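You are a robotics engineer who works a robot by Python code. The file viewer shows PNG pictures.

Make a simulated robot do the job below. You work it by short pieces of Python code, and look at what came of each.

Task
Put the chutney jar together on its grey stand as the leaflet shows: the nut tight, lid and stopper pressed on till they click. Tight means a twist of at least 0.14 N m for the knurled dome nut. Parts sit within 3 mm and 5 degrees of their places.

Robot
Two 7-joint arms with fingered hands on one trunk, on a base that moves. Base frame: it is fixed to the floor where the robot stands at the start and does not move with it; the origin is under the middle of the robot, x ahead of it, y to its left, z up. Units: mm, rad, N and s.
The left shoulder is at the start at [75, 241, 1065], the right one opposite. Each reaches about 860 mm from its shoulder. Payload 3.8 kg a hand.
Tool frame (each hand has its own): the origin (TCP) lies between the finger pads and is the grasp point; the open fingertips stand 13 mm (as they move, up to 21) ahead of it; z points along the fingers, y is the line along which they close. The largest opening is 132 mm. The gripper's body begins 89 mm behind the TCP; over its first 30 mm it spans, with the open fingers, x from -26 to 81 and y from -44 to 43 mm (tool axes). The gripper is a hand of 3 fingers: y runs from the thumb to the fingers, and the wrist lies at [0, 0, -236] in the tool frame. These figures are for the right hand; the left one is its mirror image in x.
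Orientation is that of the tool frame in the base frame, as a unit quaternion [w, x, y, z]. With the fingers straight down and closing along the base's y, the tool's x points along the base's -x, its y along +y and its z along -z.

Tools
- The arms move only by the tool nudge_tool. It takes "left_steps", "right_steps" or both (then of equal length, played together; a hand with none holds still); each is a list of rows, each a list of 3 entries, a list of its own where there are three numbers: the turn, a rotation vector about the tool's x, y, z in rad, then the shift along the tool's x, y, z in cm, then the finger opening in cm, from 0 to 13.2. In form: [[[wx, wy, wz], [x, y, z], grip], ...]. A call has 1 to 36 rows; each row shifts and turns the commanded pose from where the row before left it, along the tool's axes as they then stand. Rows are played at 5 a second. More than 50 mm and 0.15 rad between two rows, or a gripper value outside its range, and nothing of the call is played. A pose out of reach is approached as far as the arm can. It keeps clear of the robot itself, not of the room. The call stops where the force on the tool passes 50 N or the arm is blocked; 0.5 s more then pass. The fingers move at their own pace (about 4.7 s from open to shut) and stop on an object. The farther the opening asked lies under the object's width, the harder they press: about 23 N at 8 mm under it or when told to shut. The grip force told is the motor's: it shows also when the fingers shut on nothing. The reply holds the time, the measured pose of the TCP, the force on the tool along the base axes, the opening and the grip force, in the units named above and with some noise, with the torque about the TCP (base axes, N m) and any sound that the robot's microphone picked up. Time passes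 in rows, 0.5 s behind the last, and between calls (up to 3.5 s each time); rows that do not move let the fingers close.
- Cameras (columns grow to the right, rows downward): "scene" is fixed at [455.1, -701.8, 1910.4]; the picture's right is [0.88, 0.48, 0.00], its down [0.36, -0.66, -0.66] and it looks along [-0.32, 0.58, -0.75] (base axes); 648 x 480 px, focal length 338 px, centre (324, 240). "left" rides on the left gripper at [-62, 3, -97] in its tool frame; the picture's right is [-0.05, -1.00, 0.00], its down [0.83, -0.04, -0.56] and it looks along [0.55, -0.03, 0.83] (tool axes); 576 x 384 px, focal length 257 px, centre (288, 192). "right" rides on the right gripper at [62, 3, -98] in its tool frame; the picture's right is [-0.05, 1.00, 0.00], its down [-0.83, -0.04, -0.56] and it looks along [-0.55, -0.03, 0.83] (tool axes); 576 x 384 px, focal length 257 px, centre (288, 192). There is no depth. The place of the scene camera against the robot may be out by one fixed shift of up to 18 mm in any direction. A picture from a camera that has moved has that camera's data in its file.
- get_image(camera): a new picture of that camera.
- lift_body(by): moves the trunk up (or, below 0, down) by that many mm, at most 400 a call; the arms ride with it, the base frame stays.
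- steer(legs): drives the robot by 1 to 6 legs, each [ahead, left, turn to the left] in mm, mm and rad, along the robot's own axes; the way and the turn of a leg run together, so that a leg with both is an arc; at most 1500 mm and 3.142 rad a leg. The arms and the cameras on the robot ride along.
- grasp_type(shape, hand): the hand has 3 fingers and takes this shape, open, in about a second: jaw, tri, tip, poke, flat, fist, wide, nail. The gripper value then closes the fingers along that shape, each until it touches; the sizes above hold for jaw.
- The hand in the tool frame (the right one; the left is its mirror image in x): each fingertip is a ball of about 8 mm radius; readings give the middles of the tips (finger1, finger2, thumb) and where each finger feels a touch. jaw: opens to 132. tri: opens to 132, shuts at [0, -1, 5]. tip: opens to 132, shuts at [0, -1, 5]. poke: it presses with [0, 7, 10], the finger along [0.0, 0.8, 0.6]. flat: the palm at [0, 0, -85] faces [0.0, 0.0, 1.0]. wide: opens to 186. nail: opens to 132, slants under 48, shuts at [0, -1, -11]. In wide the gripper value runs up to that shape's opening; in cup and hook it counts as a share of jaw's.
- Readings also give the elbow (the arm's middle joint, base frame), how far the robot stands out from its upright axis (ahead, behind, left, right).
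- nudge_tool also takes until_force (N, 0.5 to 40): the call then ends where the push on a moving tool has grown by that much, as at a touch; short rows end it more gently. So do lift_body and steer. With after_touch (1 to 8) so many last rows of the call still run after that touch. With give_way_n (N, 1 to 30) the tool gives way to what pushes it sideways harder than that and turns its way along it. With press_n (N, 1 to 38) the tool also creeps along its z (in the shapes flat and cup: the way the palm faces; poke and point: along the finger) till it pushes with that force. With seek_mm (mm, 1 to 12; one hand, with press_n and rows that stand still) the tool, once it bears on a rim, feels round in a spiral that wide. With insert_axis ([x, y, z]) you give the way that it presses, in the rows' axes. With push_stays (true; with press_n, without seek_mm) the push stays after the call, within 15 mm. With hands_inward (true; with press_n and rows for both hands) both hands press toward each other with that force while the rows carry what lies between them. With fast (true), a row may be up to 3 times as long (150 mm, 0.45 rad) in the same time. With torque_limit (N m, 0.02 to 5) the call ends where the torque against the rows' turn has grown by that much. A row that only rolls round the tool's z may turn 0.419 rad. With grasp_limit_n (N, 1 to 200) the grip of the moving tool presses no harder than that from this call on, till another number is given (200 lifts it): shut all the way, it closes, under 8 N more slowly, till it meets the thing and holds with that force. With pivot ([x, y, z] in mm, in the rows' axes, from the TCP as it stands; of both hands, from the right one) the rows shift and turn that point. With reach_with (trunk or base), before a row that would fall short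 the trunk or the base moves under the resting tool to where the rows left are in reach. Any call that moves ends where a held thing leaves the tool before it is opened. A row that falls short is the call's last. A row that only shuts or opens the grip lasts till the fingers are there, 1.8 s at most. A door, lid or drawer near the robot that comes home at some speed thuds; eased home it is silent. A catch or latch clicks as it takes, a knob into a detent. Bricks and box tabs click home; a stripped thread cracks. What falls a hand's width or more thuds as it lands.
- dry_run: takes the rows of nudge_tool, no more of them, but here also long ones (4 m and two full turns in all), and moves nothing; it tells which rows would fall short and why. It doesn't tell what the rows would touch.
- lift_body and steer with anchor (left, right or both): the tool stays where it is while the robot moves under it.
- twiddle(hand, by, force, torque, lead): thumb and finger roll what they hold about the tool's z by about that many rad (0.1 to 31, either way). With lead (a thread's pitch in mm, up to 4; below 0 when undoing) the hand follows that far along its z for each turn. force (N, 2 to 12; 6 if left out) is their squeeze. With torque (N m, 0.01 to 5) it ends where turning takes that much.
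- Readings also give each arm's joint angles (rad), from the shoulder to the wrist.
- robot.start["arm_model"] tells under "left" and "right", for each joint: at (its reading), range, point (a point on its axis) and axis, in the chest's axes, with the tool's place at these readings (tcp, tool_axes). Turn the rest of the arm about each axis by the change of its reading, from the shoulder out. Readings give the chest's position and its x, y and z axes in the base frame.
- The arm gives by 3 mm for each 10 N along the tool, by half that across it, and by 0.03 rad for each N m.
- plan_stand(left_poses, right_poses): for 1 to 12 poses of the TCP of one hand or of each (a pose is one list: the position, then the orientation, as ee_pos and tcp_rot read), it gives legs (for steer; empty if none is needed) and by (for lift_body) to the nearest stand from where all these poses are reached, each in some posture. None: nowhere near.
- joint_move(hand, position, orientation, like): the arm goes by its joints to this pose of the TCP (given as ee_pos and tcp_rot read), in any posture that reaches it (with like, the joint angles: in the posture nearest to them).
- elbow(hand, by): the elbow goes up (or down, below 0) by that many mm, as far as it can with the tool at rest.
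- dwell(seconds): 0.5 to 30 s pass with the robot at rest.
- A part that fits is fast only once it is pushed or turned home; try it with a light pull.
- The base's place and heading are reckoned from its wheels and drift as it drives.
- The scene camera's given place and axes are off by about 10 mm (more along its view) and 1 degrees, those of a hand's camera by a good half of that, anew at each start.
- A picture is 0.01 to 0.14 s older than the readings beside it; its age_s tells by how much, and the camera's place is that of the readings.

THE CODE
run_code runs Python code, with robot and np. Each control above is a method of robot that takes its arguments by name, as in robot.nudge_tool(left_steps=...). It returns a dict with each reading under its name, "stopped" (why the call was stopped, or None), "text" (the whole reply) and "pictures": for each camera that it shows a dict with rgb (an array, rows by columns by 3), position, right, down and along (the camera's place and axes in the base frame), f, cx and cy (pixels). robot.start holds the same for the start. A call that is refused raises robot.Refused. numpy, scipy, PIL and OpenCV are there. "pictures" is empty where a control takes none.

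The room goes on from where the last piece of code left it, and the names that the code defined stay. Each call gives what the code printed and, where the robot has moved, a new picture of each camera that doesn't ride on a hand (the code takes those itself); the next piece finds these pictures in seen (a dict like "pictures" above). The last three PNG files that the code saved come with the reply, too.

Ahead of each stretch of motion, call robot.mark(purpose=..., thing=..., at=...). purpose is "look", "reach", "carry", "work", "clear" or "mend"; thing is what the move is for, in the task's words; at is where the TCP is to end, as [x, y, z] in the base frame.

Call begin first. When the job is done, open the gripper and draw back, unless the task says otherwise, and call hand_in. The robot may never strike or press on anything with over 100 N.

Request:
begin()

```text
The code runs in /workdir/runs/start0.
time_s: 0.0
left_ee_pos: [383.4, 473.2, 1071.1]
left_tcp_rot: [0.001, -0.001, 1.0, 0.001]
left_contact_force: [0.5, 0.5, 0.1]
left_ft_torque: [0.01, 0.0, 0.02]
left_width: 131.8
left_grasp_force: 0.0
left_shape: jaw
left_fingertips: [[-12.0, 74.0, 4.8], [12.0, 73.1, 5.3], [-0.5, -74.8, 4.2]]
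left_joint angles: [0.848, 2.339, -0.304, 1.693, -0.86, 1.613, -1.445]
left_elbow: [84.5, 490.2, 1275.9]
right_ee_pos: [429.8, 87.0, 986.8]
right_tcp_rot: [-0.001, -0.001, 1.0, 0.0]
right_contact_force: [0.0, 0.1, 0.8]
right_ft_torque: [-0.01, -0.03, 0.01]
right_width: 131.7
right_grasp_force: 0.0
right_shape: jaw
right_fingertips: [[11.2, 73.9, 4.8], [-11.5, 74.6, 5.0], [0.2, -75.4, 4.2]]
right_joint angles: [2.22, 0.482, -1.131, 1.527, 1.77, -1.777, 0.002]
right_elbow: [400.6, -201.1, 1156.0]
trunk travel left (down, up): [-375.0, 106.0]
robot x, y, heading: [-3.1, 0.5, -0.0]
stands out: [487.0, 280.0, 556.0, 299.0]
chest position: [40.9, 0.4, 1075.2]
chest axes: [[0.8932, 0.0, -0.4497], [0.0, 1.0, 0.0], [0.4497, 0.0, 0.8932]]
at 0 s; pictures: scene
```

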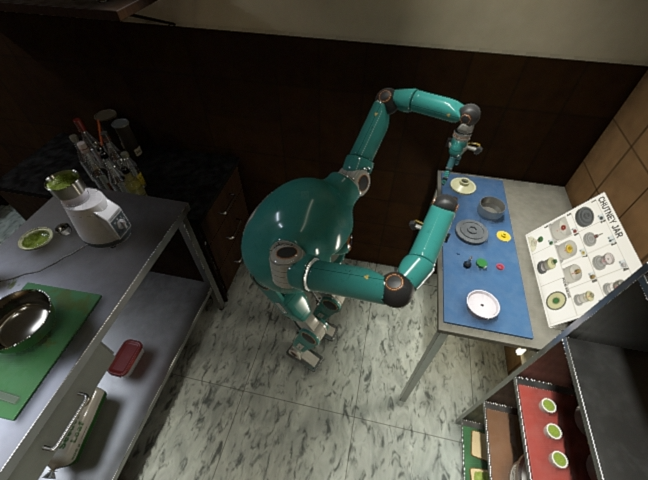

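```python
from PIL import Image
import cv2
print(robot.start.keys())
print(robot.start['arm_model'])
def save(p,name,crop=None,scale=1):
    im=Image.fromarray(p['rgb'] if isinstance(p,dict) else p)
    if crop: im=im.crop(crop)
    if scale!=1: im=im.resize((int(im.width*scale),int(im.height*scale)),Image.BICUBIC)
    im.save(name)
P={}
for c in ['scene','left','right']:
    r=robot.get_image(camera=c)
    P[c]=r['pictures'][c]
    print(c,{k:v for k,v in P[c].items() if k!='rgb'})
save(P['scene'],'s.png',(420,150,648,370),5)
save(P['left'],'l.png',None,2)
save(P['right'],'r.png',None,2)
```

```text
dict_keys(['stopped', 'text', 'time_s', 'left_ee_pos', 'left_tcp_rot', 'left_contact_force', 'left_ft_torque', 'left_width', 'left_grasp_force', 'left_shape', 'left_fingertips', 'left_joint angles', 'left_elbow', 'right_ee_pos', 'right_tcp_rot', 'right_contact_force', 'right_ft_torque', 'right_width', 'right_grasp_force', 'right_shape', 'right_fingertips', 'right_joint angles', 'right_elbow', 'trunk travel left (down, up)', 'robot x, y, heading', 'stands out', 'chest position', 'chest axes', 'pictures', 'arm_model'])
{'left': {'at': [0.84823, 2.33961, -0.30404, 1.69332, -0.85992, 1.61199, -1.44601], 'range': [[-1.15192, 2.96706], [-0.40143, 2.56563], [-2.56563, 2.56563], [0.03491, 2.51327], [-2.86234, 2.86234], [-2.00713, 2.00713], [-3.00197, 3.00197]], 'point': [[20.0, 173.9, 0.0], [35.3, 240.9, 6.6], [2.5, 314.8, 59.7], [-49.4, 486.3, 200.0], [26.2, 496.9, 264.2], [201.6, 471.9, 362.1], [226.4, 472.0, 313.0]], 'axis': [[0.0, -0.9553, -0.2955], [0.6613, -0.2217, 0.7167], [0.3389, -0.764, -0.549], [0.4406, 0.6445, -0.6249], [-0.8665, 0.1233, -0.4837], [0.1096, 0.9924, 0.0566], [-0.4508, -0.0011, 0.8926]], 'slides': [False, False, False, False, False, False, False], 'tcp': [308.1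, 472.2, 151.1], 'tool_axes': [[-0.8926, -0.0012, -0.4509], [-0.0015, 1.0, 0.0005], [0.4508, 0.0011, -0.8926]]}, 'right': {'at': [2.21919, 0.48101, -1.13132, 1.52751, 1.76924, -1.77657, 0.00175], 'range': [[-1.15192, 2.96706], [-0.40143, 2.56563], [-2.56563, 2.56563], [0.03491, 2.51327], [-2.86234, 2.86234], [-2.00713, 2.00713], [-3.00197, 3.00197]], 'point': [[20.0, -173.9, 0.0], [36.3, -233.2, 31.3], [112.1, -232.9, 91.3], [285.3, -203.1, 236.0], [299.7, -111.0, 271.4], [280.9, 87.1, 308.1], [305.6, 87.1, 259.0]], 'axis': [[0.0, -0.9553, 0.2955], [0.604, -0.2355, -0.7614], [0.784, 0.0036, 0.6207], [-0.6076, -0.2003, 0.7686], [-0.0931, 0.979, 0.1815], [0.8931, 0.0015, 0.4499], [0.4499, -0.0004, -0.8931]], 'slides': [False, False, False, False, False, False, False], 'tcp': [387.2, 87.0, 97.1], 'tool_axes': [[-0.8931, 0.0002, -0.4499], [0.0004, 1.0, -0.0003], [0.4499, -0.0004, -0.8931]]}}
scene {'position': array([ 455.1, -701.8, 1910.4]), 'right': array([0.8781, 0.4785, 0.    ]), 'down': array([ 0.3582, -0.6574, -0.663 ]), 'along': array([-0.3172,  0.5821, -0.7487]), 'f': 337.8, 'cx': 324.0, 'cy': 240.0, 'age_s': 0.038}
left {'position': array([ 447.1,  475.6, 1168.5]), 'right': array([ 0.0524, -0.9986, -0.0011]), 'down': array([-0.8318, -0.0442,  0.5534]), 'along': array([-0.5527, -0.0281, -0.8329]), 'f': 257.4, 'cx': 288.0, 'cy': 192.0, 'age_s': 0.025}
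right {'position': array([ 368.3,   91. , 1085.6]), 'right': array([ 5.130e-02,  9.986e-01, -8.000e-04]), 'down': array([ 0.8296, -0.0422,  0.5567]), 'along': array([ 0.556 , -0.0292, -0.8307]), 'f': 257.4, 'cx': 288.0, 'cy': 192.0, 'age_s': 0.03}
at 0 s; pictures: s.png, l.png, r.png
```

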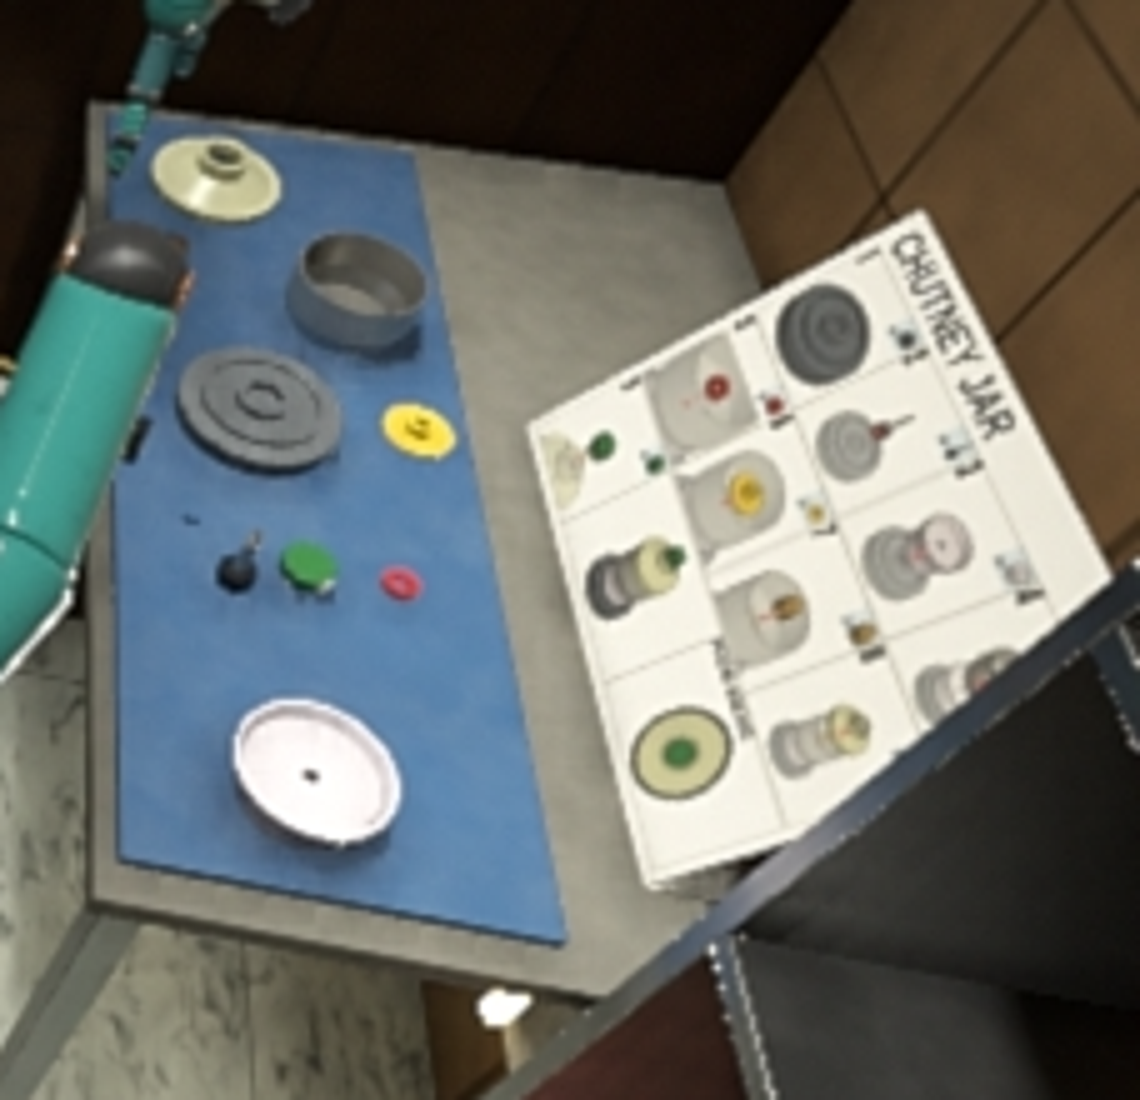

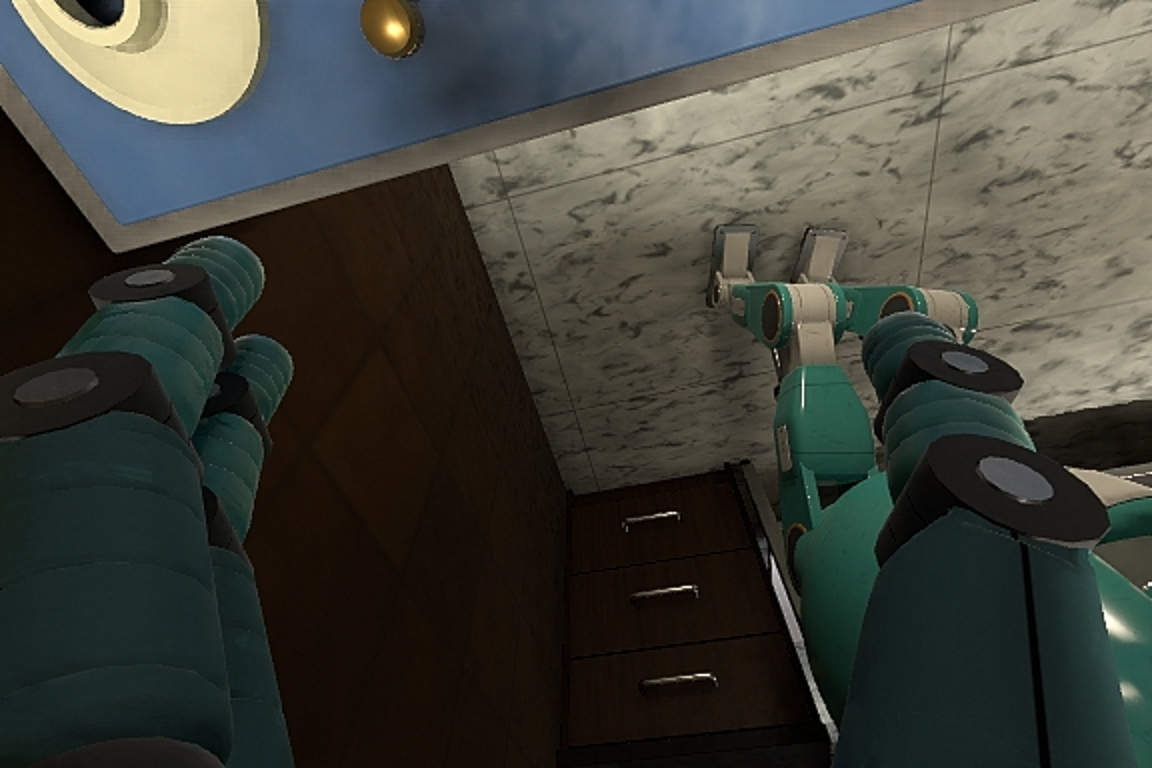

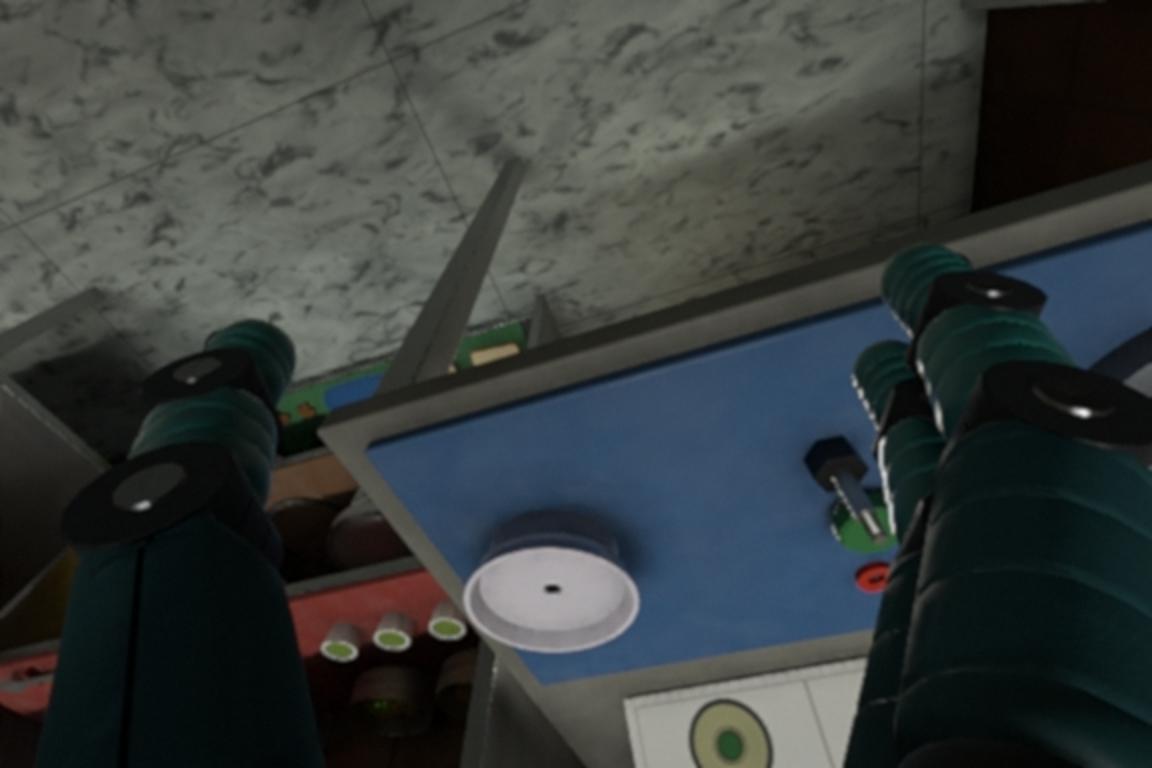

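```python
def avg(c,n=8):
    acc=[];
    for i in range(n):
        p=robot.get_image(camera=c)['pictures'][c]; acc.append(p['rgb'].astype(float))
    p=dict(p); p['rgb']=np.clip(np.mean(acc,0),0,255).astype(np.uint8); return p
S0=avg('scene',16); L0=avg('left',4); R0=avg('right',8)
src=np.float32([[420+920/5,150+208/5],[420+1190/5,150+750/5],[420+648/5,150+890/5],[420+528/5,150+424/5]])
dst=np.float32([[0,0],[1300,0],[1300,1000],[0,1000]])
H=cv2.getPerspectiveTransform(src,dst)
w=cv2.warpPerspective(S0['rgb'],H,(1300,1000),flags=cv2.INTER_LANCZOS4)
save(w,'leaf.png')
save(S0,'s.png',(435,165,535,330),7)
r=robot.get_image(camera='scene'); print(r['text'])
```

```text
taken
at 0 s; pictures: leaf.png, s.png
```

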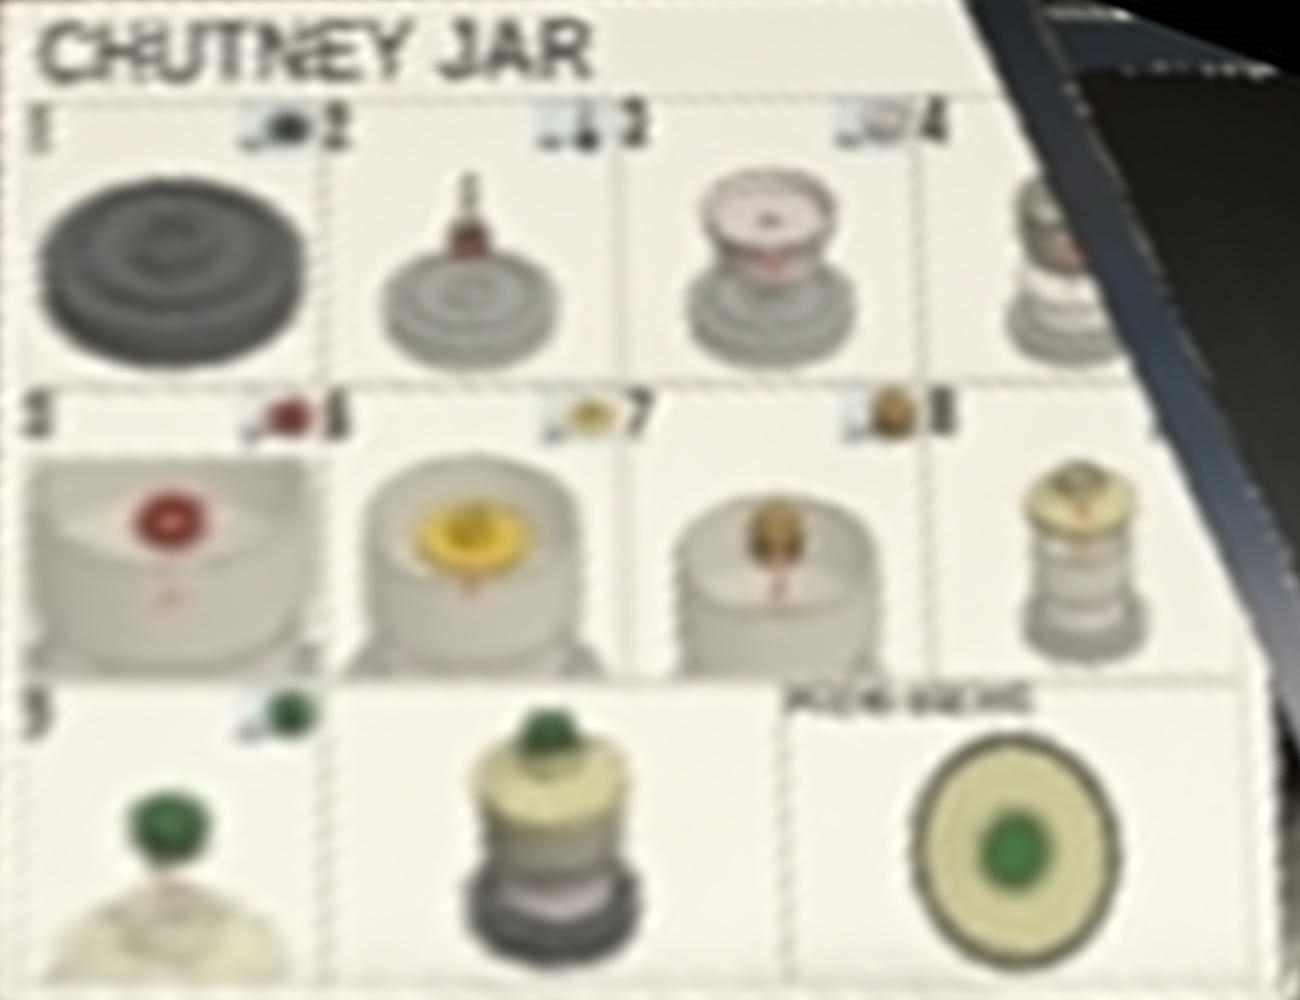

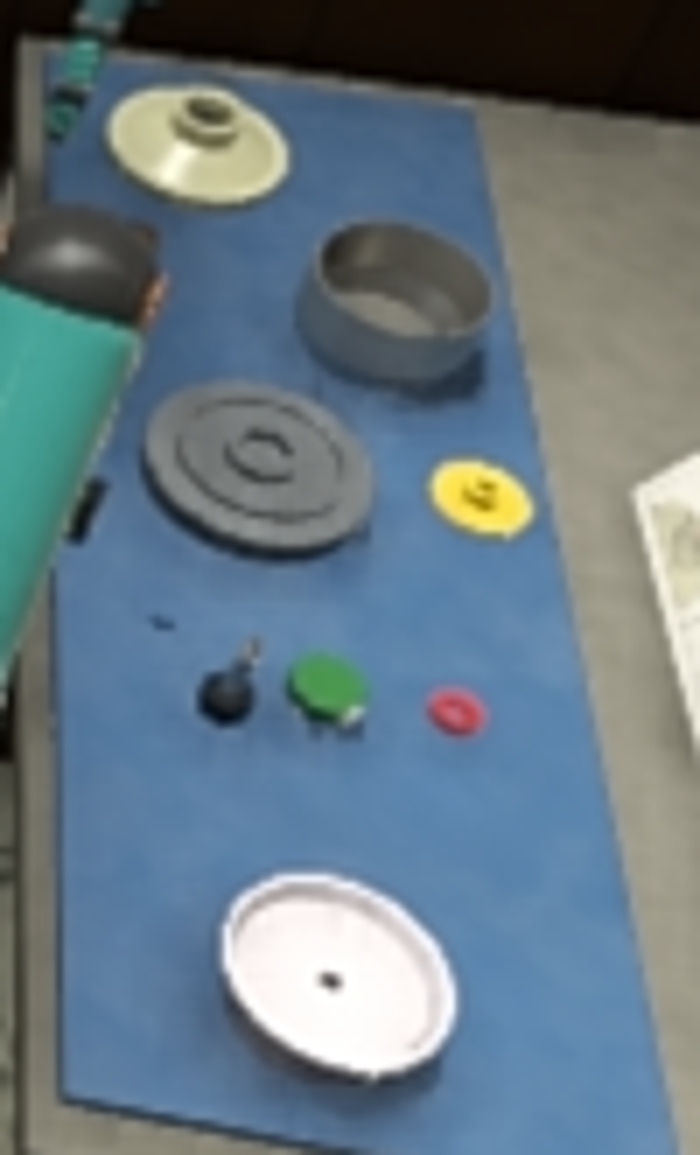

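```python
from scipy.spatial.transform import Rotation as Rot
from scipy.optimize import least_squares
np.set_printoptions(precision=3,suppress=True,linewidth=160)
def ray(p,u,v):
    d=p['along']+p['right']*(u-p['cx'])/p['f']+p['down']*(v-p['cy'])/p['f']; return d/np.linalg.norm(d)
def onz(p,u,v,z):
    d=ray(p,u,v); return p['position']+d*(z-p['position'][2])/d[2]
def proj(p,X):
    X=np.asarray(X,float)-p['position']; z=X@p['along']
    return np.stack([p['cx']+p['f']*(X@p['right'])/z,p['cy']+p['f']*(X@p['down'])/z],-1)
def tri(*obs):
    A=np.zeros((3,3));b=np.zeros(3)
    for p,u,v in obs:
        d=ray(p,u,v);M=np.eye(3)-np.outer(d,d);A+=M;b+=M@p['position']
    X=np.linalg.solve(A,b)
    return X,[np.round(proj(p,X)-[u,v],1) for p,u,v in obs]
print('mat nr',tri((S0,443.8,321.6),(R0,184.5,224)))
print('mat fr',tri((S0,533,338),(R0,270.5,342.5)))
print('mat nl',tri((S0,441.4,172.6),(L0,60.5,112)))
s7=lambda u,v:(S0,435+u/7,165+v/7)
print('base hole',tri(s7(330,980),(R0,276,294.5)))
print('red',tri(s7(457,712),(R0,438,288.5)))
print('spindle tip',tri(s7(254,645),(R0,439,269.5)))
print('spindle hub',tri(s7(227,692),(R0,419,234)))
for n,(u,v) in dict(stand=(260,457),bowl=(385,335),lid=(197,150),yellow=(482,497),green=(327,685),red=(457,712),spin=(226,702)).items():
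    print(n,[onz(*s7(u,v),z) for z in (830,850,870)])
save(R0,'r.png',(380,190,480,310),8)
save(R0,'r2.png',(220,240,340,340),8)
save(L0,'l.png',(0,0,240,100),5)
```

```text
mat nr (array([545.602, -28.379, 876.423]), [array([-0.5,  0.1]), array([0.9, 1.3])])
mat fr (array([812.968,  44.708, 875.785]), [array([-2. ,  1.7]), array([3.3, 4.1])])
mat nl (array([334.771, 727.309, 894.467]), [array([2.4, 3.4]), array([-6., 17.])])
base hole (array([637.151,  68.032, 907.204]), [array([-1.8,  1.4]), array([4.2, 5.1])])
red (array([669.225, 279.116, 885.653]), [array([-1.5,  2.9]), array([9.7, 5.9])])
spindle tip (array([557.056, 220.352, 943.482]), [array([-1.3,  2.5]), array([12.2,  7.1])])
spindle hub (array([554.305, 219.226, 903.468]), [array([-1.8,  2.4]), array([10.3,  6.7])])
stand [array([540.378, 498.864, 830.   ]), array([538.8  , 476.637, 850.   ]), array([537.221, 454.411, 870.   ])]
bowl [array([587.977, 649.915, 830.   ]), array([585.517, 624.892, 850.   ]), array([583.057, 599.87 , 870.   ])]
lid [array([434.435, 781.343, 830.   ]), array([434.818, 753.888, 850.   ]), array([435.2  , 726.432, 870.   ])]
yellow [array([668.149, 529.983, 830.   ]), array([664.205, 507.181, 850.   ]), array([660.261, 484.379, 870.   ])]
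green [array([614.405, 334.299, 830.   ]), array([611.456, 315.119, 850.   ]), array([608.507, 295.939, 870.   ])]
red [array([683.52 , 349.862, 830.   ]), array([679.291, 330.394, 850.   ]), array([675.063, 310.926, 870.   ])]
spin [array([566.18 , 294.057, 830.   ]), array([564.124, 275.622, 850.   ]), array([562.068, 257.187, 870.   ])]
at 0 s; pictures: r.png, r2.png, l.png
```

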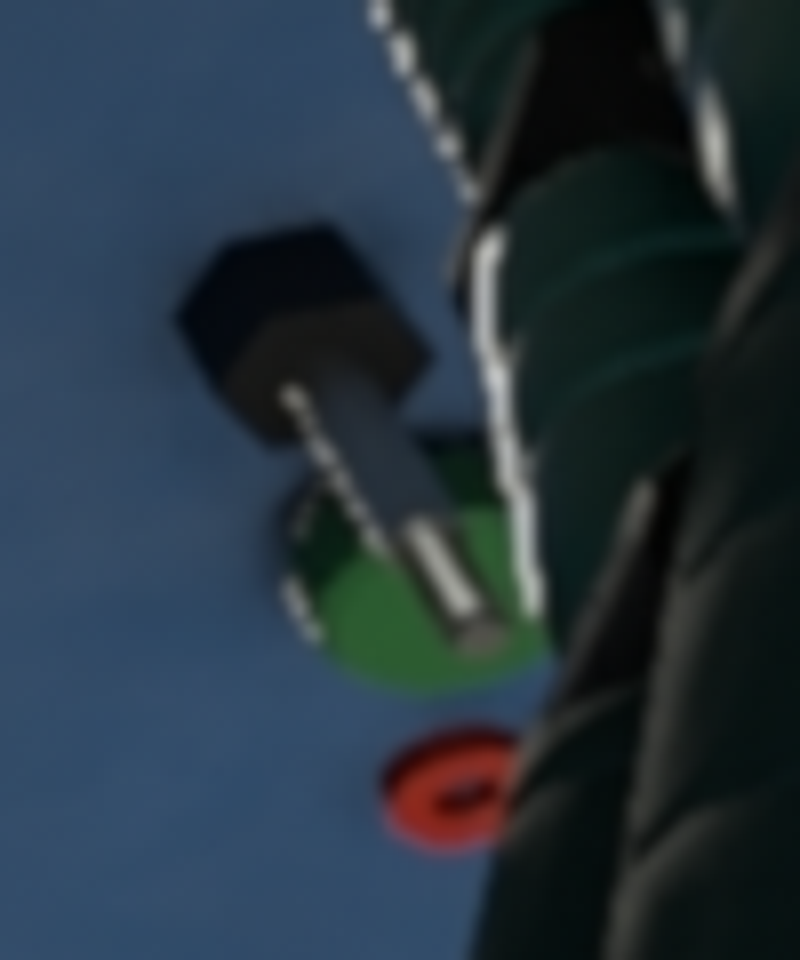

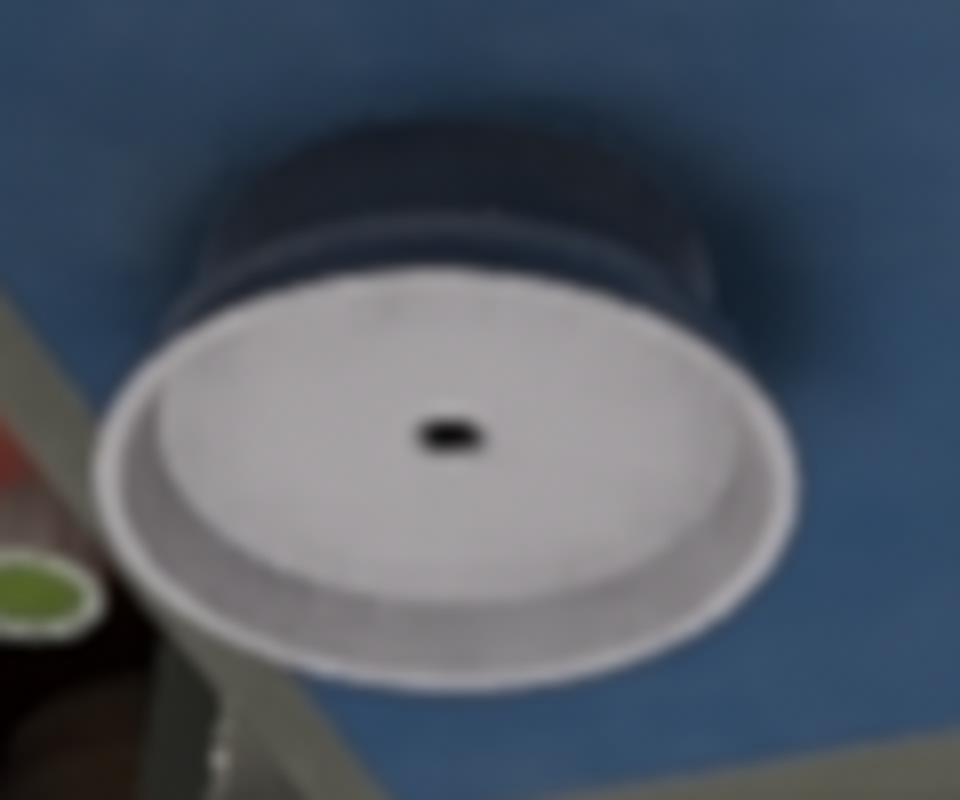

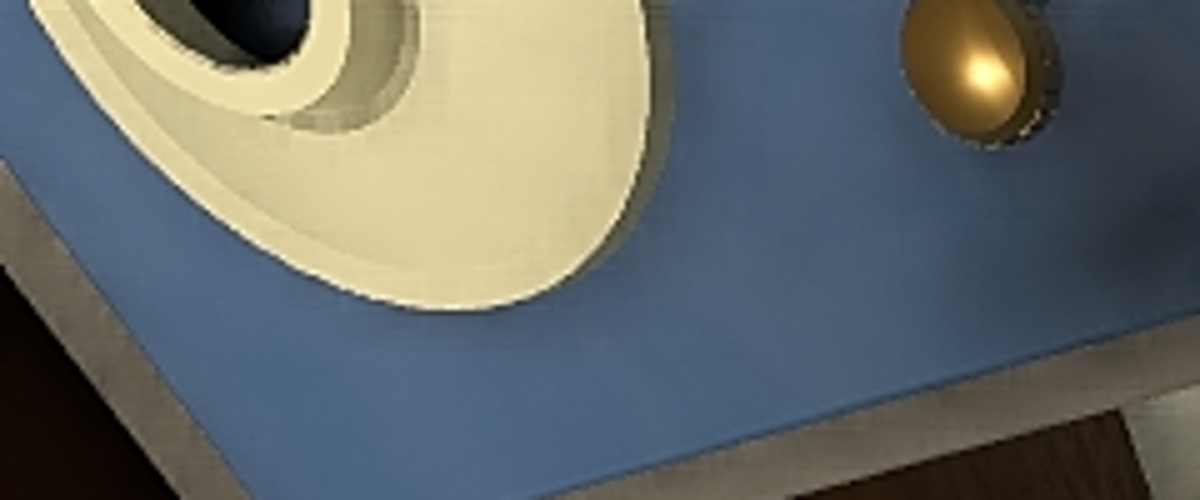

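```python
th=np.radians(15.5); U=np.array([np.cos(th),np.sin(th),0]); V=np.array([-np.sin(th),np.cos(th),0])
uv=lambda X:np.round([X@U,X@V,X[2]])
print('wall floor line',uv(onz(L0,225,83,0)),uv(onz(L0,284,246,0)))
print('cabinet',uv(onz(L0,284,247,0)),uv(onz(L0,364,232,0)))
print('wheels',onz(L0,358,113,60),onz(L0,423,115,60))
print('table leg',uv(onz(S0,402,401,0)),uv(onz(R0,259,80,0)))
print('table far left',uv(onz(S0,565,186,878)))
print('nut',onz(L0,196,14,892),uv(onz(L0,196,14,892)))
print('rack foot',uv(onz(S0,460,420,0)))
for z in (1200,1400,1600): print('rack post',uv(onz(S0,645,272,z)))
def Rdown(yaw): # yaw about base z from the start orientation
    return Rot.from_euler('z',yaw)*Rot.from_quat([0,1,0,0])
def q_(R): x=R.as_quat(); return [x[3],x[0],x[1],x[2]]
def R_(q): return Rot.from_quat([q[1],q[2],q[3],q[0]])
def pose(p,yaw): return [float(a) for a in list(p)+q_(Rdown(np.radians(yaw)))]
Lp=[pose(p,105) for p in [(535,440,900),(535,440,1060),(583,590,900),(660,480,885),(435,715,900),(440,575,890)]]
Rp=[pose(p,60) for p in [(535,440,900),(535,440,1060),(637,68,900),(555,220,900),(670,280,885),(607,280,890)]]
print(robot.plan_stand(left_poses=Lp,right_poses=Rp)['text'])
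print(robot.plan_stand(left_poses=Lp+[pose(p[:3],105) for p in Rp[2:]])['text'])
save(S0,'s.png',(220,60,648,440),3)
```

```text
wall floor line [402. 649.   0.] [-595.  622.    0.]
cabinet [-604.  624.    0.] [-584.  120.    0.]
wheels [134.173 159.417  60.   ] [ 140.424 -122.043   60.   ]
table leg [ 530. -169.    0.] [ 530. -182.    0.]
table far left [1083.  686.  878.]
nut [447.962 557.373 892.   ] [581. 417. 892.]
rack foot [ 827. -194.    0.]
rack post [ 944. -105. 1200.]
rack post [ 749. -300. 1400.]
rack post [ 554. -495. 1600.]
legs: [[300.0, 225.0, 0.0], [0.0, 0.0, 0.262]]
by: 100.0
legs: [[75.0, 75.0, 0.0], [0.0, 0.0, -0.262]]
by: 0.0
at 0 s; pictures: scene, s.png
```

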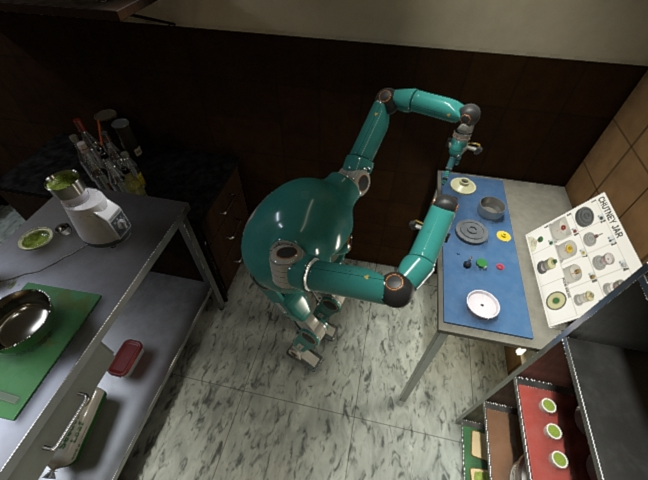

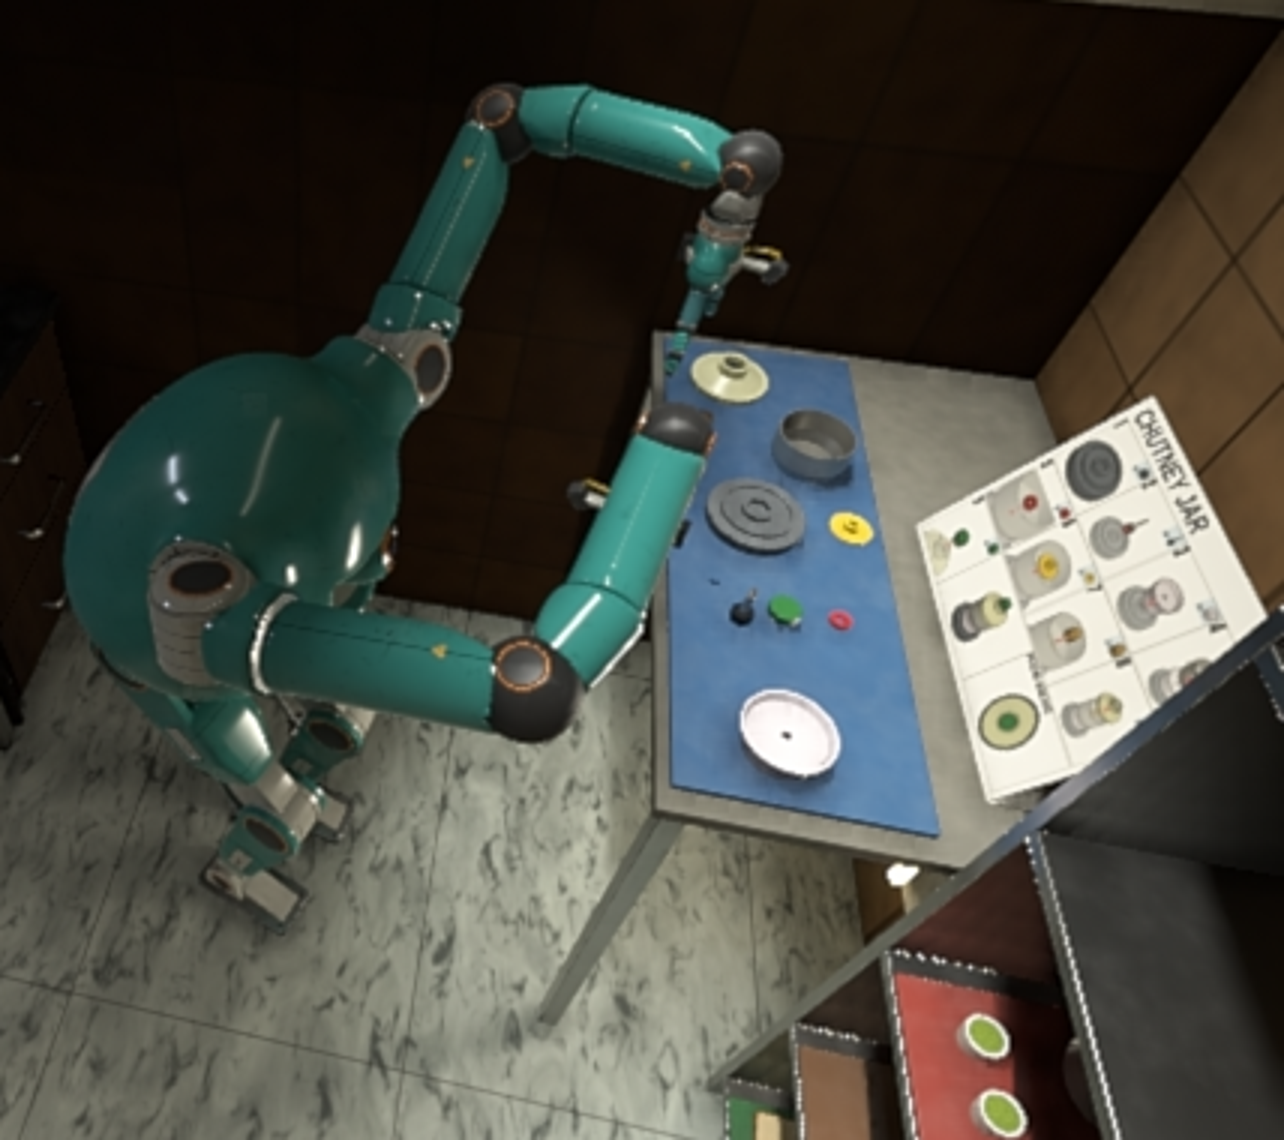

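```python
AM=robot.start['arm_model']
def fk(h,q,cp,CA):
    m=AM[h]; R=np.eye(3); t=np.zeros(3); pts=[]
    for i in range(7):
        p=np.array(m['point'][i]); a=np.array(m['axis'][i]); a=a/np.linalg.norm(a)
        pts.append(R@p+t)
        d=q[i]-m['at'][i]; K=np.array([[0,-a[2],a[1]],[a[2],0,-a[0]],[-a[1],a[0],0]])
        Ri=np.eye(3)+np.sin(d)*K+(1-np.cos(d))*K@K
        t=t+R@(p-Ri@p); R=R@Ri
    tcp=R@np.array(m['tcp'])+t; Rt=R@np.array(m['tool_axes']).T
    C=np.array(CA).T
    return C@tcp+cp, C@Rt, [C@p+cp for p in pts]
st=robot.start
for h in ('left','right'):
    o=fk(h,st[h+'_joint angles'],np.array(st['chest position']),st['chest axes']); print(o[0],o[1],np.array(o[2]))
def ik(h,p,R,cp,CA,q0):
    rg=np.array(AM[h]['range']); mid=rg.mean(1); half=(rg[:,1]-rg[:,0])/2
    def f(q):
        t,Rt,_=fk(h,q,cp,CA)
        return np.r_[(t-p),200*Rot.from_matrix(Rt@R.as_matrix().T).as_rotvec(),1.0*((q-mid)/half)**5]
    s=least_squares(f,np.clip(q0,rg[:,0]+.01,rg[:,1]-.01),bounds=(rg[:,0],rg[:,1]),max_nfev=60)
    q=s.x; return q,np.linalg.norm(s.fun[:6]),np.min(half-abs(q-mid)),fk(h,q,cp,CA)[2][3]
def chest(bu,bv,hd,dz,pitch=0.466):
    Rz=Rot.from_euler('z',hd); cp=U*bu+V*bv+Rz.apply([44,0,1075+dz]); return cp,(Rz*Rot.from_euler('y',pitch)).as_matrix().T
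TL=[(535,440,900),(535,440,1060),(583,590,900),(660,480,885),(435,700,900),(445,560,890)]
TR=[(535,440,900),(535,440,1060),(637,68,900),(555,220,900),(670,280,885)]
for cand in [(200,150,.27,0),(200,150,.27,100),(200,150,.5,100),(230,200,.27,100),(200,130,.6,100)]:
    cp,CA=chest(*cand); print(cand)
    for h,T,yaw in (('left',TL,150),('right',TR,60)):
        for p in T:
            q,e,m,el=ik(h,np.array(p),Rdown(np.radians(yaw)),cp,CA,np.r_[st[h+'_joint angles'][:6],0.5])
            print('  ',h,p,round(e,1),round(m,2),q.round(2),uv(el))
```

```text
[ 383.894  472.663 1071.449] [[-1.    -0.002  0.   ]
 [-0.002  1.     0.001]
 [-0.     0.001 -1.   ]] [[  58.764  174.3   1066.206]
 [  75.394  241.301 1065.219]
 [  70.009  315.235 1127.361]
 [  86.823  486.81  1275.921]
 [ 183.221  497.429 1299.25 ]
 [ 383.917  472.448 1307.807]
 [ 383.927  472.528 1252.798]]
[430.67   87.138 988.39 ] [[-1.     0.001  0.   ]
 [ 0.001  1.    -0.   ]
 [-0.    -0.    -1.   ]] [[  58.764 -173.5   1066.206]
 [  87.395 -232.796 1086.849]
 [ 182.063 -232.571 1106.449]
 [ 401.804 -202.949 1158.046]
 [ 430.669 -110.9   1183.282]
 [ 430.572   87.171 1224.659]
 [ 430.563   87.187 1169.695]]
(200, 150, 0.27, 0)
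   left (535, 440, 900) 11.8 0.0 [-0.92  2.57  1.57  1.98 -1.3   1.36  2.02] [ 504.  568. 1178.]
   left (535, 440, 1060) 12.3 0.0 [-0.55  2.57  1.57  1.76 -0.99  1.63  1.9 ] [ 475.  553. 1246.]
   left (583, 590, 900) 0.0 0.08 [-0.76  2.49  1.21  1.61 -1.16  1.32  1.5 ] [ 482.  584. 1198.]
   left (660, 480, 885) 57.5 0.0 [-1.02  2.57  1.57  1.68 -1.36  1.21  1.72] [ 507.  573. 1157.]
   left (435, 700, 900) 0.0 0.49 [ 0.54  2.04 -0.13  2.02 -1.2   1.33  1.3 ] [ 339.  679. 1198.]
   left (445, 560, 890) 0.0 0.29 [-0.35  2.21  0.86  2.22 -1.22  1.23  1.77] [ 400.  643. 1218.]
   right (535, 440, 900) 0.0 0.57 [ 2.31  0.38 -1.48  1.46  1.85 -1.44 -0.81] [ 596.  -14. 1168.]
   right (535, 440, 1060) 0.0 0.33 [ 2.56  0.4  -1.39  1.23  2.08 -1.68 -0.94] [ 560.   -5. 1251.]
   right (637, 68, 900) 0.0 0.36 [ 2.08  1.54 -1.48  2.16  1.8  -1.44 -1.3 ] [ 460. -347. 1167.]
   right (555, 220, 900) 0.0 0.34 [ 2.22  1.06 -1.5   2.18  1.82 -1.39 -0.79] [ 562. -230. 1183.]
   right (670, 280, 885) 0.0 0.6 [ 2.19  0.87 -1.57  1.65  1.82 -1.4  -1.13] [ 591. -175. 1164.]
(200, 150, 0.27, 100)
   left (535, 440, 900) 25.7 0.0 [-1.15  2.57  1.53  2.03 -1.55  1.17  2.06] [ 508.  580. 1229.]
   left (535, 440, 1060) 8.4 0.0 [-0.77  2.57  1.57  1.91 -1.17  1.46  1.98] [ 495.  561. 1307.]
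   left (583, 590, 900) 0.0 0.01 [-0.92  2.56  1.14  1.62 -1.25  1.09  1.52] [ 503.  575. 1265.]
   left (660, 480, 885) 72.2 0.0 [-1.15  2.57  1.47  1.73 -1.49  0.97  1.75] [ 508.  581. 1228.]
   left (435, 700, 900) 0.0 0.47 [-0.3   2.1   0.38  1.99 -1.32  1.    1.33] [ 375.  669. 1290.]
   left (445, 560, 890) 0.0 0.25 [-0.67  2.32  0.85  2.21 -1.48  0.96  1.88] [ 441.  627. 1294.]
   right (535, 440, 900) 0.0 0.68 [ 2.14  0.31 -1.56  1.45  1.69 -1.33 -0.77] [ 605.   -9. 1204.]
   right (535, 440, 1060) 0.0 0.49 [ 2.4   0.4  -1.44  1.41  1.95 -1.52 -0.84] [ 586.  -14. 1301.]
   right (637, 68, 900) 0.0 0.35 [ 1.73  1.46 -1.39  2.16  1.55 -1.32 -1.24] [ 476. -349. 1210.]
   right (555, 220, 900) 0.0 0.33 [ 2.02  0.98 -1.59  2.18  1.54 -1.29 -0.72] [ 581. -223. 1220.]
   right (670, 280, 885) 0.0 0.7 [ 1.99  0.8  -1.57  1.63  1.63 -1.3  -1.1 ] [ 602. -173. 1199.]
(200, 150, 0.5, 100)
   left (535, 440, 900) 93.6 0.0 [-1.15  2.57  1.54  2.08 -1.59  0.95  1.9 ] [ 402.  639. 1230.]
   left (535, 440, 1060) 74.3 0.0 [-0.76  2.57  1.57  1.99 -1.19  1.2   1.82] [ 393.  617. 1308.]
   left (583, 590, 900) 69.0 0.0 [-1.15  2.57  1.51  1.72 -1.48  1.02  1.51] [ 402.  640. 1229.]
   left (660, 480, 885) 153.7 0.0 [-1.15  2.57  1.49  1.87 -1.57  0.75  1.69] [ 402.  640. 1228.]
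   left (435, 700, 900) 0.0 0.13 [-0.81  2.43  0.97  1.75 -1.24  1.03  1.26] [ 363.  653. 1282.]
   left (445, 560, 890) 0.2 0.0 [-1.15  2.57  1.47  1.99 -1.54  1.22  1.77] [ 402.  640. 1229.]
   right (535, 440, 900) 0.0 0.67 [ 2.06  0.62 -1.55  1.72  1.62 -1.33 -0.58] [ 661.   -9. 1205.]
   right (535, 440, 1060) 0.0 0.51 [ 2.36  0.71 -1.47  1.68  1.95 -1.49 -0.67] [ 639.  -18. 1308.]
   right (637, 68, 900) 0.0 0.21 [ 0.73  1.76 -0.42  2.31  1.56 -1.33 -1.23] [ 479. -351. 1208.]
   right (555, 220, 900) 0.0 0.12 [ 1.89  1.29 -1.53  2.39  1.49 -1.3  -0.59] [ 618. -223. 1217.]
   right (670, 280, 885) 0.0 0.62 [ 1.9   1.15 -1.55  1.89  1.58 -1.29 -0.96] [ 639. -185. 1205.]
(230, 200, 0.27, 100)
   left (535, 440, 900) 50.2 0.0 [-1.15  2.57  1.54  2.16 -1.59  1.09  2.19] [ 538.  630. 1230.]
   left (535, 440, 1060) 30.9 0.0 [-0.72  2.57  1.57  2.04 -1.14  1.35  2.11] [ 522.  609. 1316.]
   left (583, 590, 900) 0.1 0.0 [-1.1   2.57  1.43  1.76 -1.43  1.21  1.75] [ 538.  629. 1236.]
   left (660, 480, 885) 87.0 0.0 [-1.15  2.57  1.49  1.86 -1.53  0.93  1.89] [ 538.  631. 1228.]
   left (435, 700, 900) 0.0 0.34 [-0.38  2.08  0.52  2.17 -1.43  1.03  1.57] [ 404.  721. 1286.]
   left (445, 560, 890) 0.0 0.16 [-0.77  2.41  1.    2.32 -1.56  0.99  2.13] [ 495.  658. 1289.]
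   right (535, 440, 900) 0.0 0.7 [ 2.12  0.47 -1.57  1.74  1.64 -1.3  -0.64] [ 642.   -8. 1213.]
   right (535, 440, 1060) 0.0 0.51 [ 2.38  0.57 -1.42  1.69  1.94 -1.49 -0.73] [ 620.  -18. 1308.]
   right (637, 68, 900) 0.0 0.27 [ 1.6   1.65 -1.3   2.25  1.55 -1.29 -1.35] [ 452. -328. 1221.]
   right (555, 220, 900) 0.0 0.16 [ 1.97  1.16 -1.58  2.35  1.5  -1.29 -0.72] [ 581. -223. 1221.]
   right (670, 280, 885) 0.0 0.67 [ 1.95  0.98 -1.56  1.84  1.59 -1.3  -1.06] [ 611. -176. 1202.]
(200, 130, 0.6, 100)
   left (535, 440, 900) 112.6 0.0 [-1.15  2.57  1.54  2.09 -1.6   0.89  1.81] [ 352.  637. 1230.]
   left (535, 440, 1060) 92.5 0.0 [-0.77  2.57  1.57  2.   -1.2   1.13  1.74] [ 346.  614. 1307.]
   left (583, 590, 900) 96.5 0.0 [-1.15  2.57  1.51  1.75 -1.5   0.94  1.45] [ 352.  637. 1229.]
   left (660, 480, 885) 180.0 0.0 [-1.15  2.57  1.49  1.9  -1.59  0.7   1.64] [ 352.  637. 1229.]
   left (435, 700, 900) 0.0 0.02 [-0.92  2.55  1.12  1.6  -1.23  1.09  1.16] [ 346.  632. 1265.]
   left (445, 560, 890) 20.6 0.0 [-1.15  2.57  1.49  1.96 -1.54  1.16  1.65] [ 352.  637. 1228.]
   right (535, 440, 900) 0.0 0.7 [ 2.07  0.69 -1.58  1.76  1.64 -1.3  -0.52] [ 679.   -4. 1213.]
   right (535, 440, 1060) 0.0 0.52 [ 2.35  0.78 -1.49  1.72  1.95 -1.49 -0.6 ] [ 658.  -17. 1309.]
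   right (637, 68, 900) 0.0 0.15 [ 0.42  2.05 -0.3   2.37  1.65 -1.01 -1.18] [ 506. -326. 1292.]
   right (555, 220, 900) 0.0 0.07 [ 1.78  1.36 -1.43  2.45  1.47 -1.35 -0.51] [ 642. -223. 1205.]
   right (670, 280, 885) 0.0 0.55 [ 1.86  1.25 -1.53  1.96  1.57 -1.28 -0.89] [ 659. -189. 1207.]
at 0 s; pictures: none, as the robot has not moved
```

```python
seedL=np.array([2.1,1.0,-1.5,1.8,-1.7,1.35,0.5]); seedR=np.array([2.1,1.0,-1.5,1.8,1.7,-1.35,-1])
TL=[(535,440,900),(535,440,1060),(583,590,900),(660,480,885),(435,700,900),(445,560,890)]
TR=[(535,440,900),(535,440,1060),(637,68,900),(555,220,900),(670,280,885),(660,480,885)]
for cand in [(220,20,.5,0),(230,30,.62,0),(230,50,.7,0)]:
    cp,CA=chest(*cand); print(cand)
    for h,T,yaw,sd in (('left',TL,120,seedL),('right',TR,75,seedR)):
        for p in T:
            q,e,m,el=ik(h,np.array(p),Rdown(np.radians(yaw)),cp,CA,sd)
            print('  ',h,p,round(e,1),round(m,2),q.round(2),uv(el))
```

```text
(220, 20, 0.5, 0)
   left (535, 440, 900) 0.0 0.5 [ 2.2   1.23 -1.57  2.02 -1.32  1.4   1.24] [ 447.  511. 1180.]
   left (535, 440, 1060) 0.0 0.33 [ 2.52  1.24 -1.54  1.8  -1.04  1.68  1.13] [ 425.  491. 1250.]
   left (583, 590, 900) 0.0 0.57 [ 2.15  1.26 -1.65  1.53 -1.29  1.44  0.72] [ 442.  519. 1168.]
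   left (660, 480, 885) 0.0 0.6 [ 2.18  0.94 -1.64  1.41 -1.28  1.41  0.92] [ 515.  446. 1162.]
   left (435, 700, 900) 0.0 0.54 [ 2.    1.71 -1.55  1.68 -1.33  1.46  0.42] [ 309.  578. 1161.]
   left (445, 560, 890) 0.0 0.41 [ 2.04  1.66 -1.52  2.1  -1.36  1.42  0.89] [ 325.  574. 1164.]
   right (535, 440, 900) 0.0 0.54 [ 2.32  0.26 -1.5   1.21  1.87 -1.46 -0.96] [ 627.  -17. 1159.]
   right (535, 440, 1060) 0.0 0.3 [ 2.58  0.26 -1.44  0.95  2.08 -1.71 -1.11] [ 586.   -9. 1241.]
   right (637, 68, 900) 0.0 0.14 [ 2.11  1.52 -1.46  2.38  1.81 -1.42 -1.08] [ 590. -399. 1173.]
   right (555, 220, 900) 0.0 0.35 [ 2.25  0.92 -1.48  2.16  1.82 -1.38 -0.69] [ 668. -222. 1184.]
   right (670, 280, 885) 0.0 0.61 [ 2.2   0.85 -1.56  1.69  1.82 -1.4  -1.1 ] [ 675. -202. 1165.]
   right (660, 480, 885) 0.1 0.26 [ 2.24 -0.02 -1.49  0.29  1.82 -1.59 -1.6 ] [ 582.   49. 1109.]
(230, 30, 0.62, 0)
   left (535, 440, 900) 0.0 0.58 [ 2.23  1.05 -1.57  1.93 -1.31  1.39  1.23] [ 444.  508. 1182.]
   left (535, 440, 1060) 0.0 0.36 [ 2.53  1.07 -1.52  1.73 -1.03  1.65  1.1 ] [ 419.  486. 1258.]
   left (583, 590, 900) 0.0 0.58 [ 2.19  1.07 -1.65  1.44 -1.27  1.43  0.7 ] [ 441.  516. 1170.]
   left (660, 480, 885) 0.0 0.6 [ 2.21  0.74 -1.64  1.3  -1.25  1.41  0.88] [ 509.  437. 1161.]
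   left (435, 700, 900) 0.0 0.56 [ 2.09  1.53 -1.61  1.64 -1.32  1.45  0.44] [ 310.  586. 1164.]
   left (445, 560, 890) 0.0 0.46 [ 2.11  1.47 -1.56  2.05 -1.35  1.41  0.92] [ 328.  579. 1169.]
   right (535, 440, 900) 0.0 0.57 [ 2.29  0.47 -1.51  1.46  1.86 -1.44 -0.81] [ 673.  -14. 1168.]
   right (535, 440, 1060) 0.0 0.33 [ 2.55  0.48 -1.44  1.23  2.09 -1.67 -0.94] [ 636.  -15. 1251.]
   right (637, 68, 900) 0.0 0.02 [ 1.31  1.65 -0.56  2.49  1.83 -1.62 -1.02] [ 608. -402. 1114.]
   right (555, 220, 900) 0.0 0.19 [ 2.22  1.09 -1.46  2.32  1.82 -1.39 -0.58] [ 699. -212. 1184.]
   right (670, 280, 885) 0.0 0.62 [ 2.18  1.06 -1.56  1.89  1.8  -1.39 -0.99] [ 705. -204. 1168.]
   right (660, 480, 885) 0.0 0.53 [ 2.22  0.4  -1.57  0.95  1.87 -1.48 -1.26] [ 671.    3. 1140.]
(230, 50, 0.7, 0)
   left (535, 440, 900) 0.0 0.62 [ 2.26  0.89 -1.56  1.85 -1.3   1.39  1.22] [ 444.  508. 1183.]
   left (535, 440, 1060) 0.0 0.37 [ 2.54  0.91 -1.5   1.64 -1.02  1.63  1.09] [ 416.  485. 1262.]
   left (583, 590, 900) 0.0 0.58 [ 2.22  0.91 -1.65  1.36 -1.25  1.43  0.7 ] [ 441.  516. 1170.]
   left (660, 480, 885) 0.0 0.59 [ 2.24  0.57 -1.64  1.17 -1.23  1.42  0.85] [ 504.  429. 1157.]
   left (435, 700, 900) 0.0 0.57 [ 2.13  1.38 -1.63  1.62 -1.3   1.44  0.48] [ 311.  598. 1167.]
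   left (445, 560, 890) 0.0 0.51 [ 2.16  1.3  -1.58  2.   -1.34  1.39  0.95] [ 335.  588. 1172.]
   right (535, 440, 900) 0.0 0.59 [ 2.27  0.64 -1.52  1.64  1.85 -1.42 -0.72] [ 699.   -8. 1174.]
   right (535, 440, 1060) 0.0 0.35 [ 2.53  0.66 -1.45  1.43  2.1  -1.66 -0.85] [ 664.  -14. 1256.]
   right (637, 68, 900) 0.8 0.0 [ 0.6   2.57 -0.26  2.51  2.24 -0.82 -1.53] [ 504. -297. 1326.]
   right (555, 220, 900) 0.0 0.07 [ 2.16  1.26 -1.42  2.45  1.82 -1.41 -0.54] [ 708. -209. 1177.]
   right (670, 280, 885) 0.0 0.49 [ 2.15  1.24 -1.56  2.02  1.78 -1.39 -0.97] [ 712. -204. 1169.]
   right (660, 480, 885) 0.0 0.56 [ 2.2   0.62 -1.58  1.21  1.86 -1.45 -1.15] [ 704.   -5. 1150.]
at 0 s; pictures: none, as the robot has not moved
```

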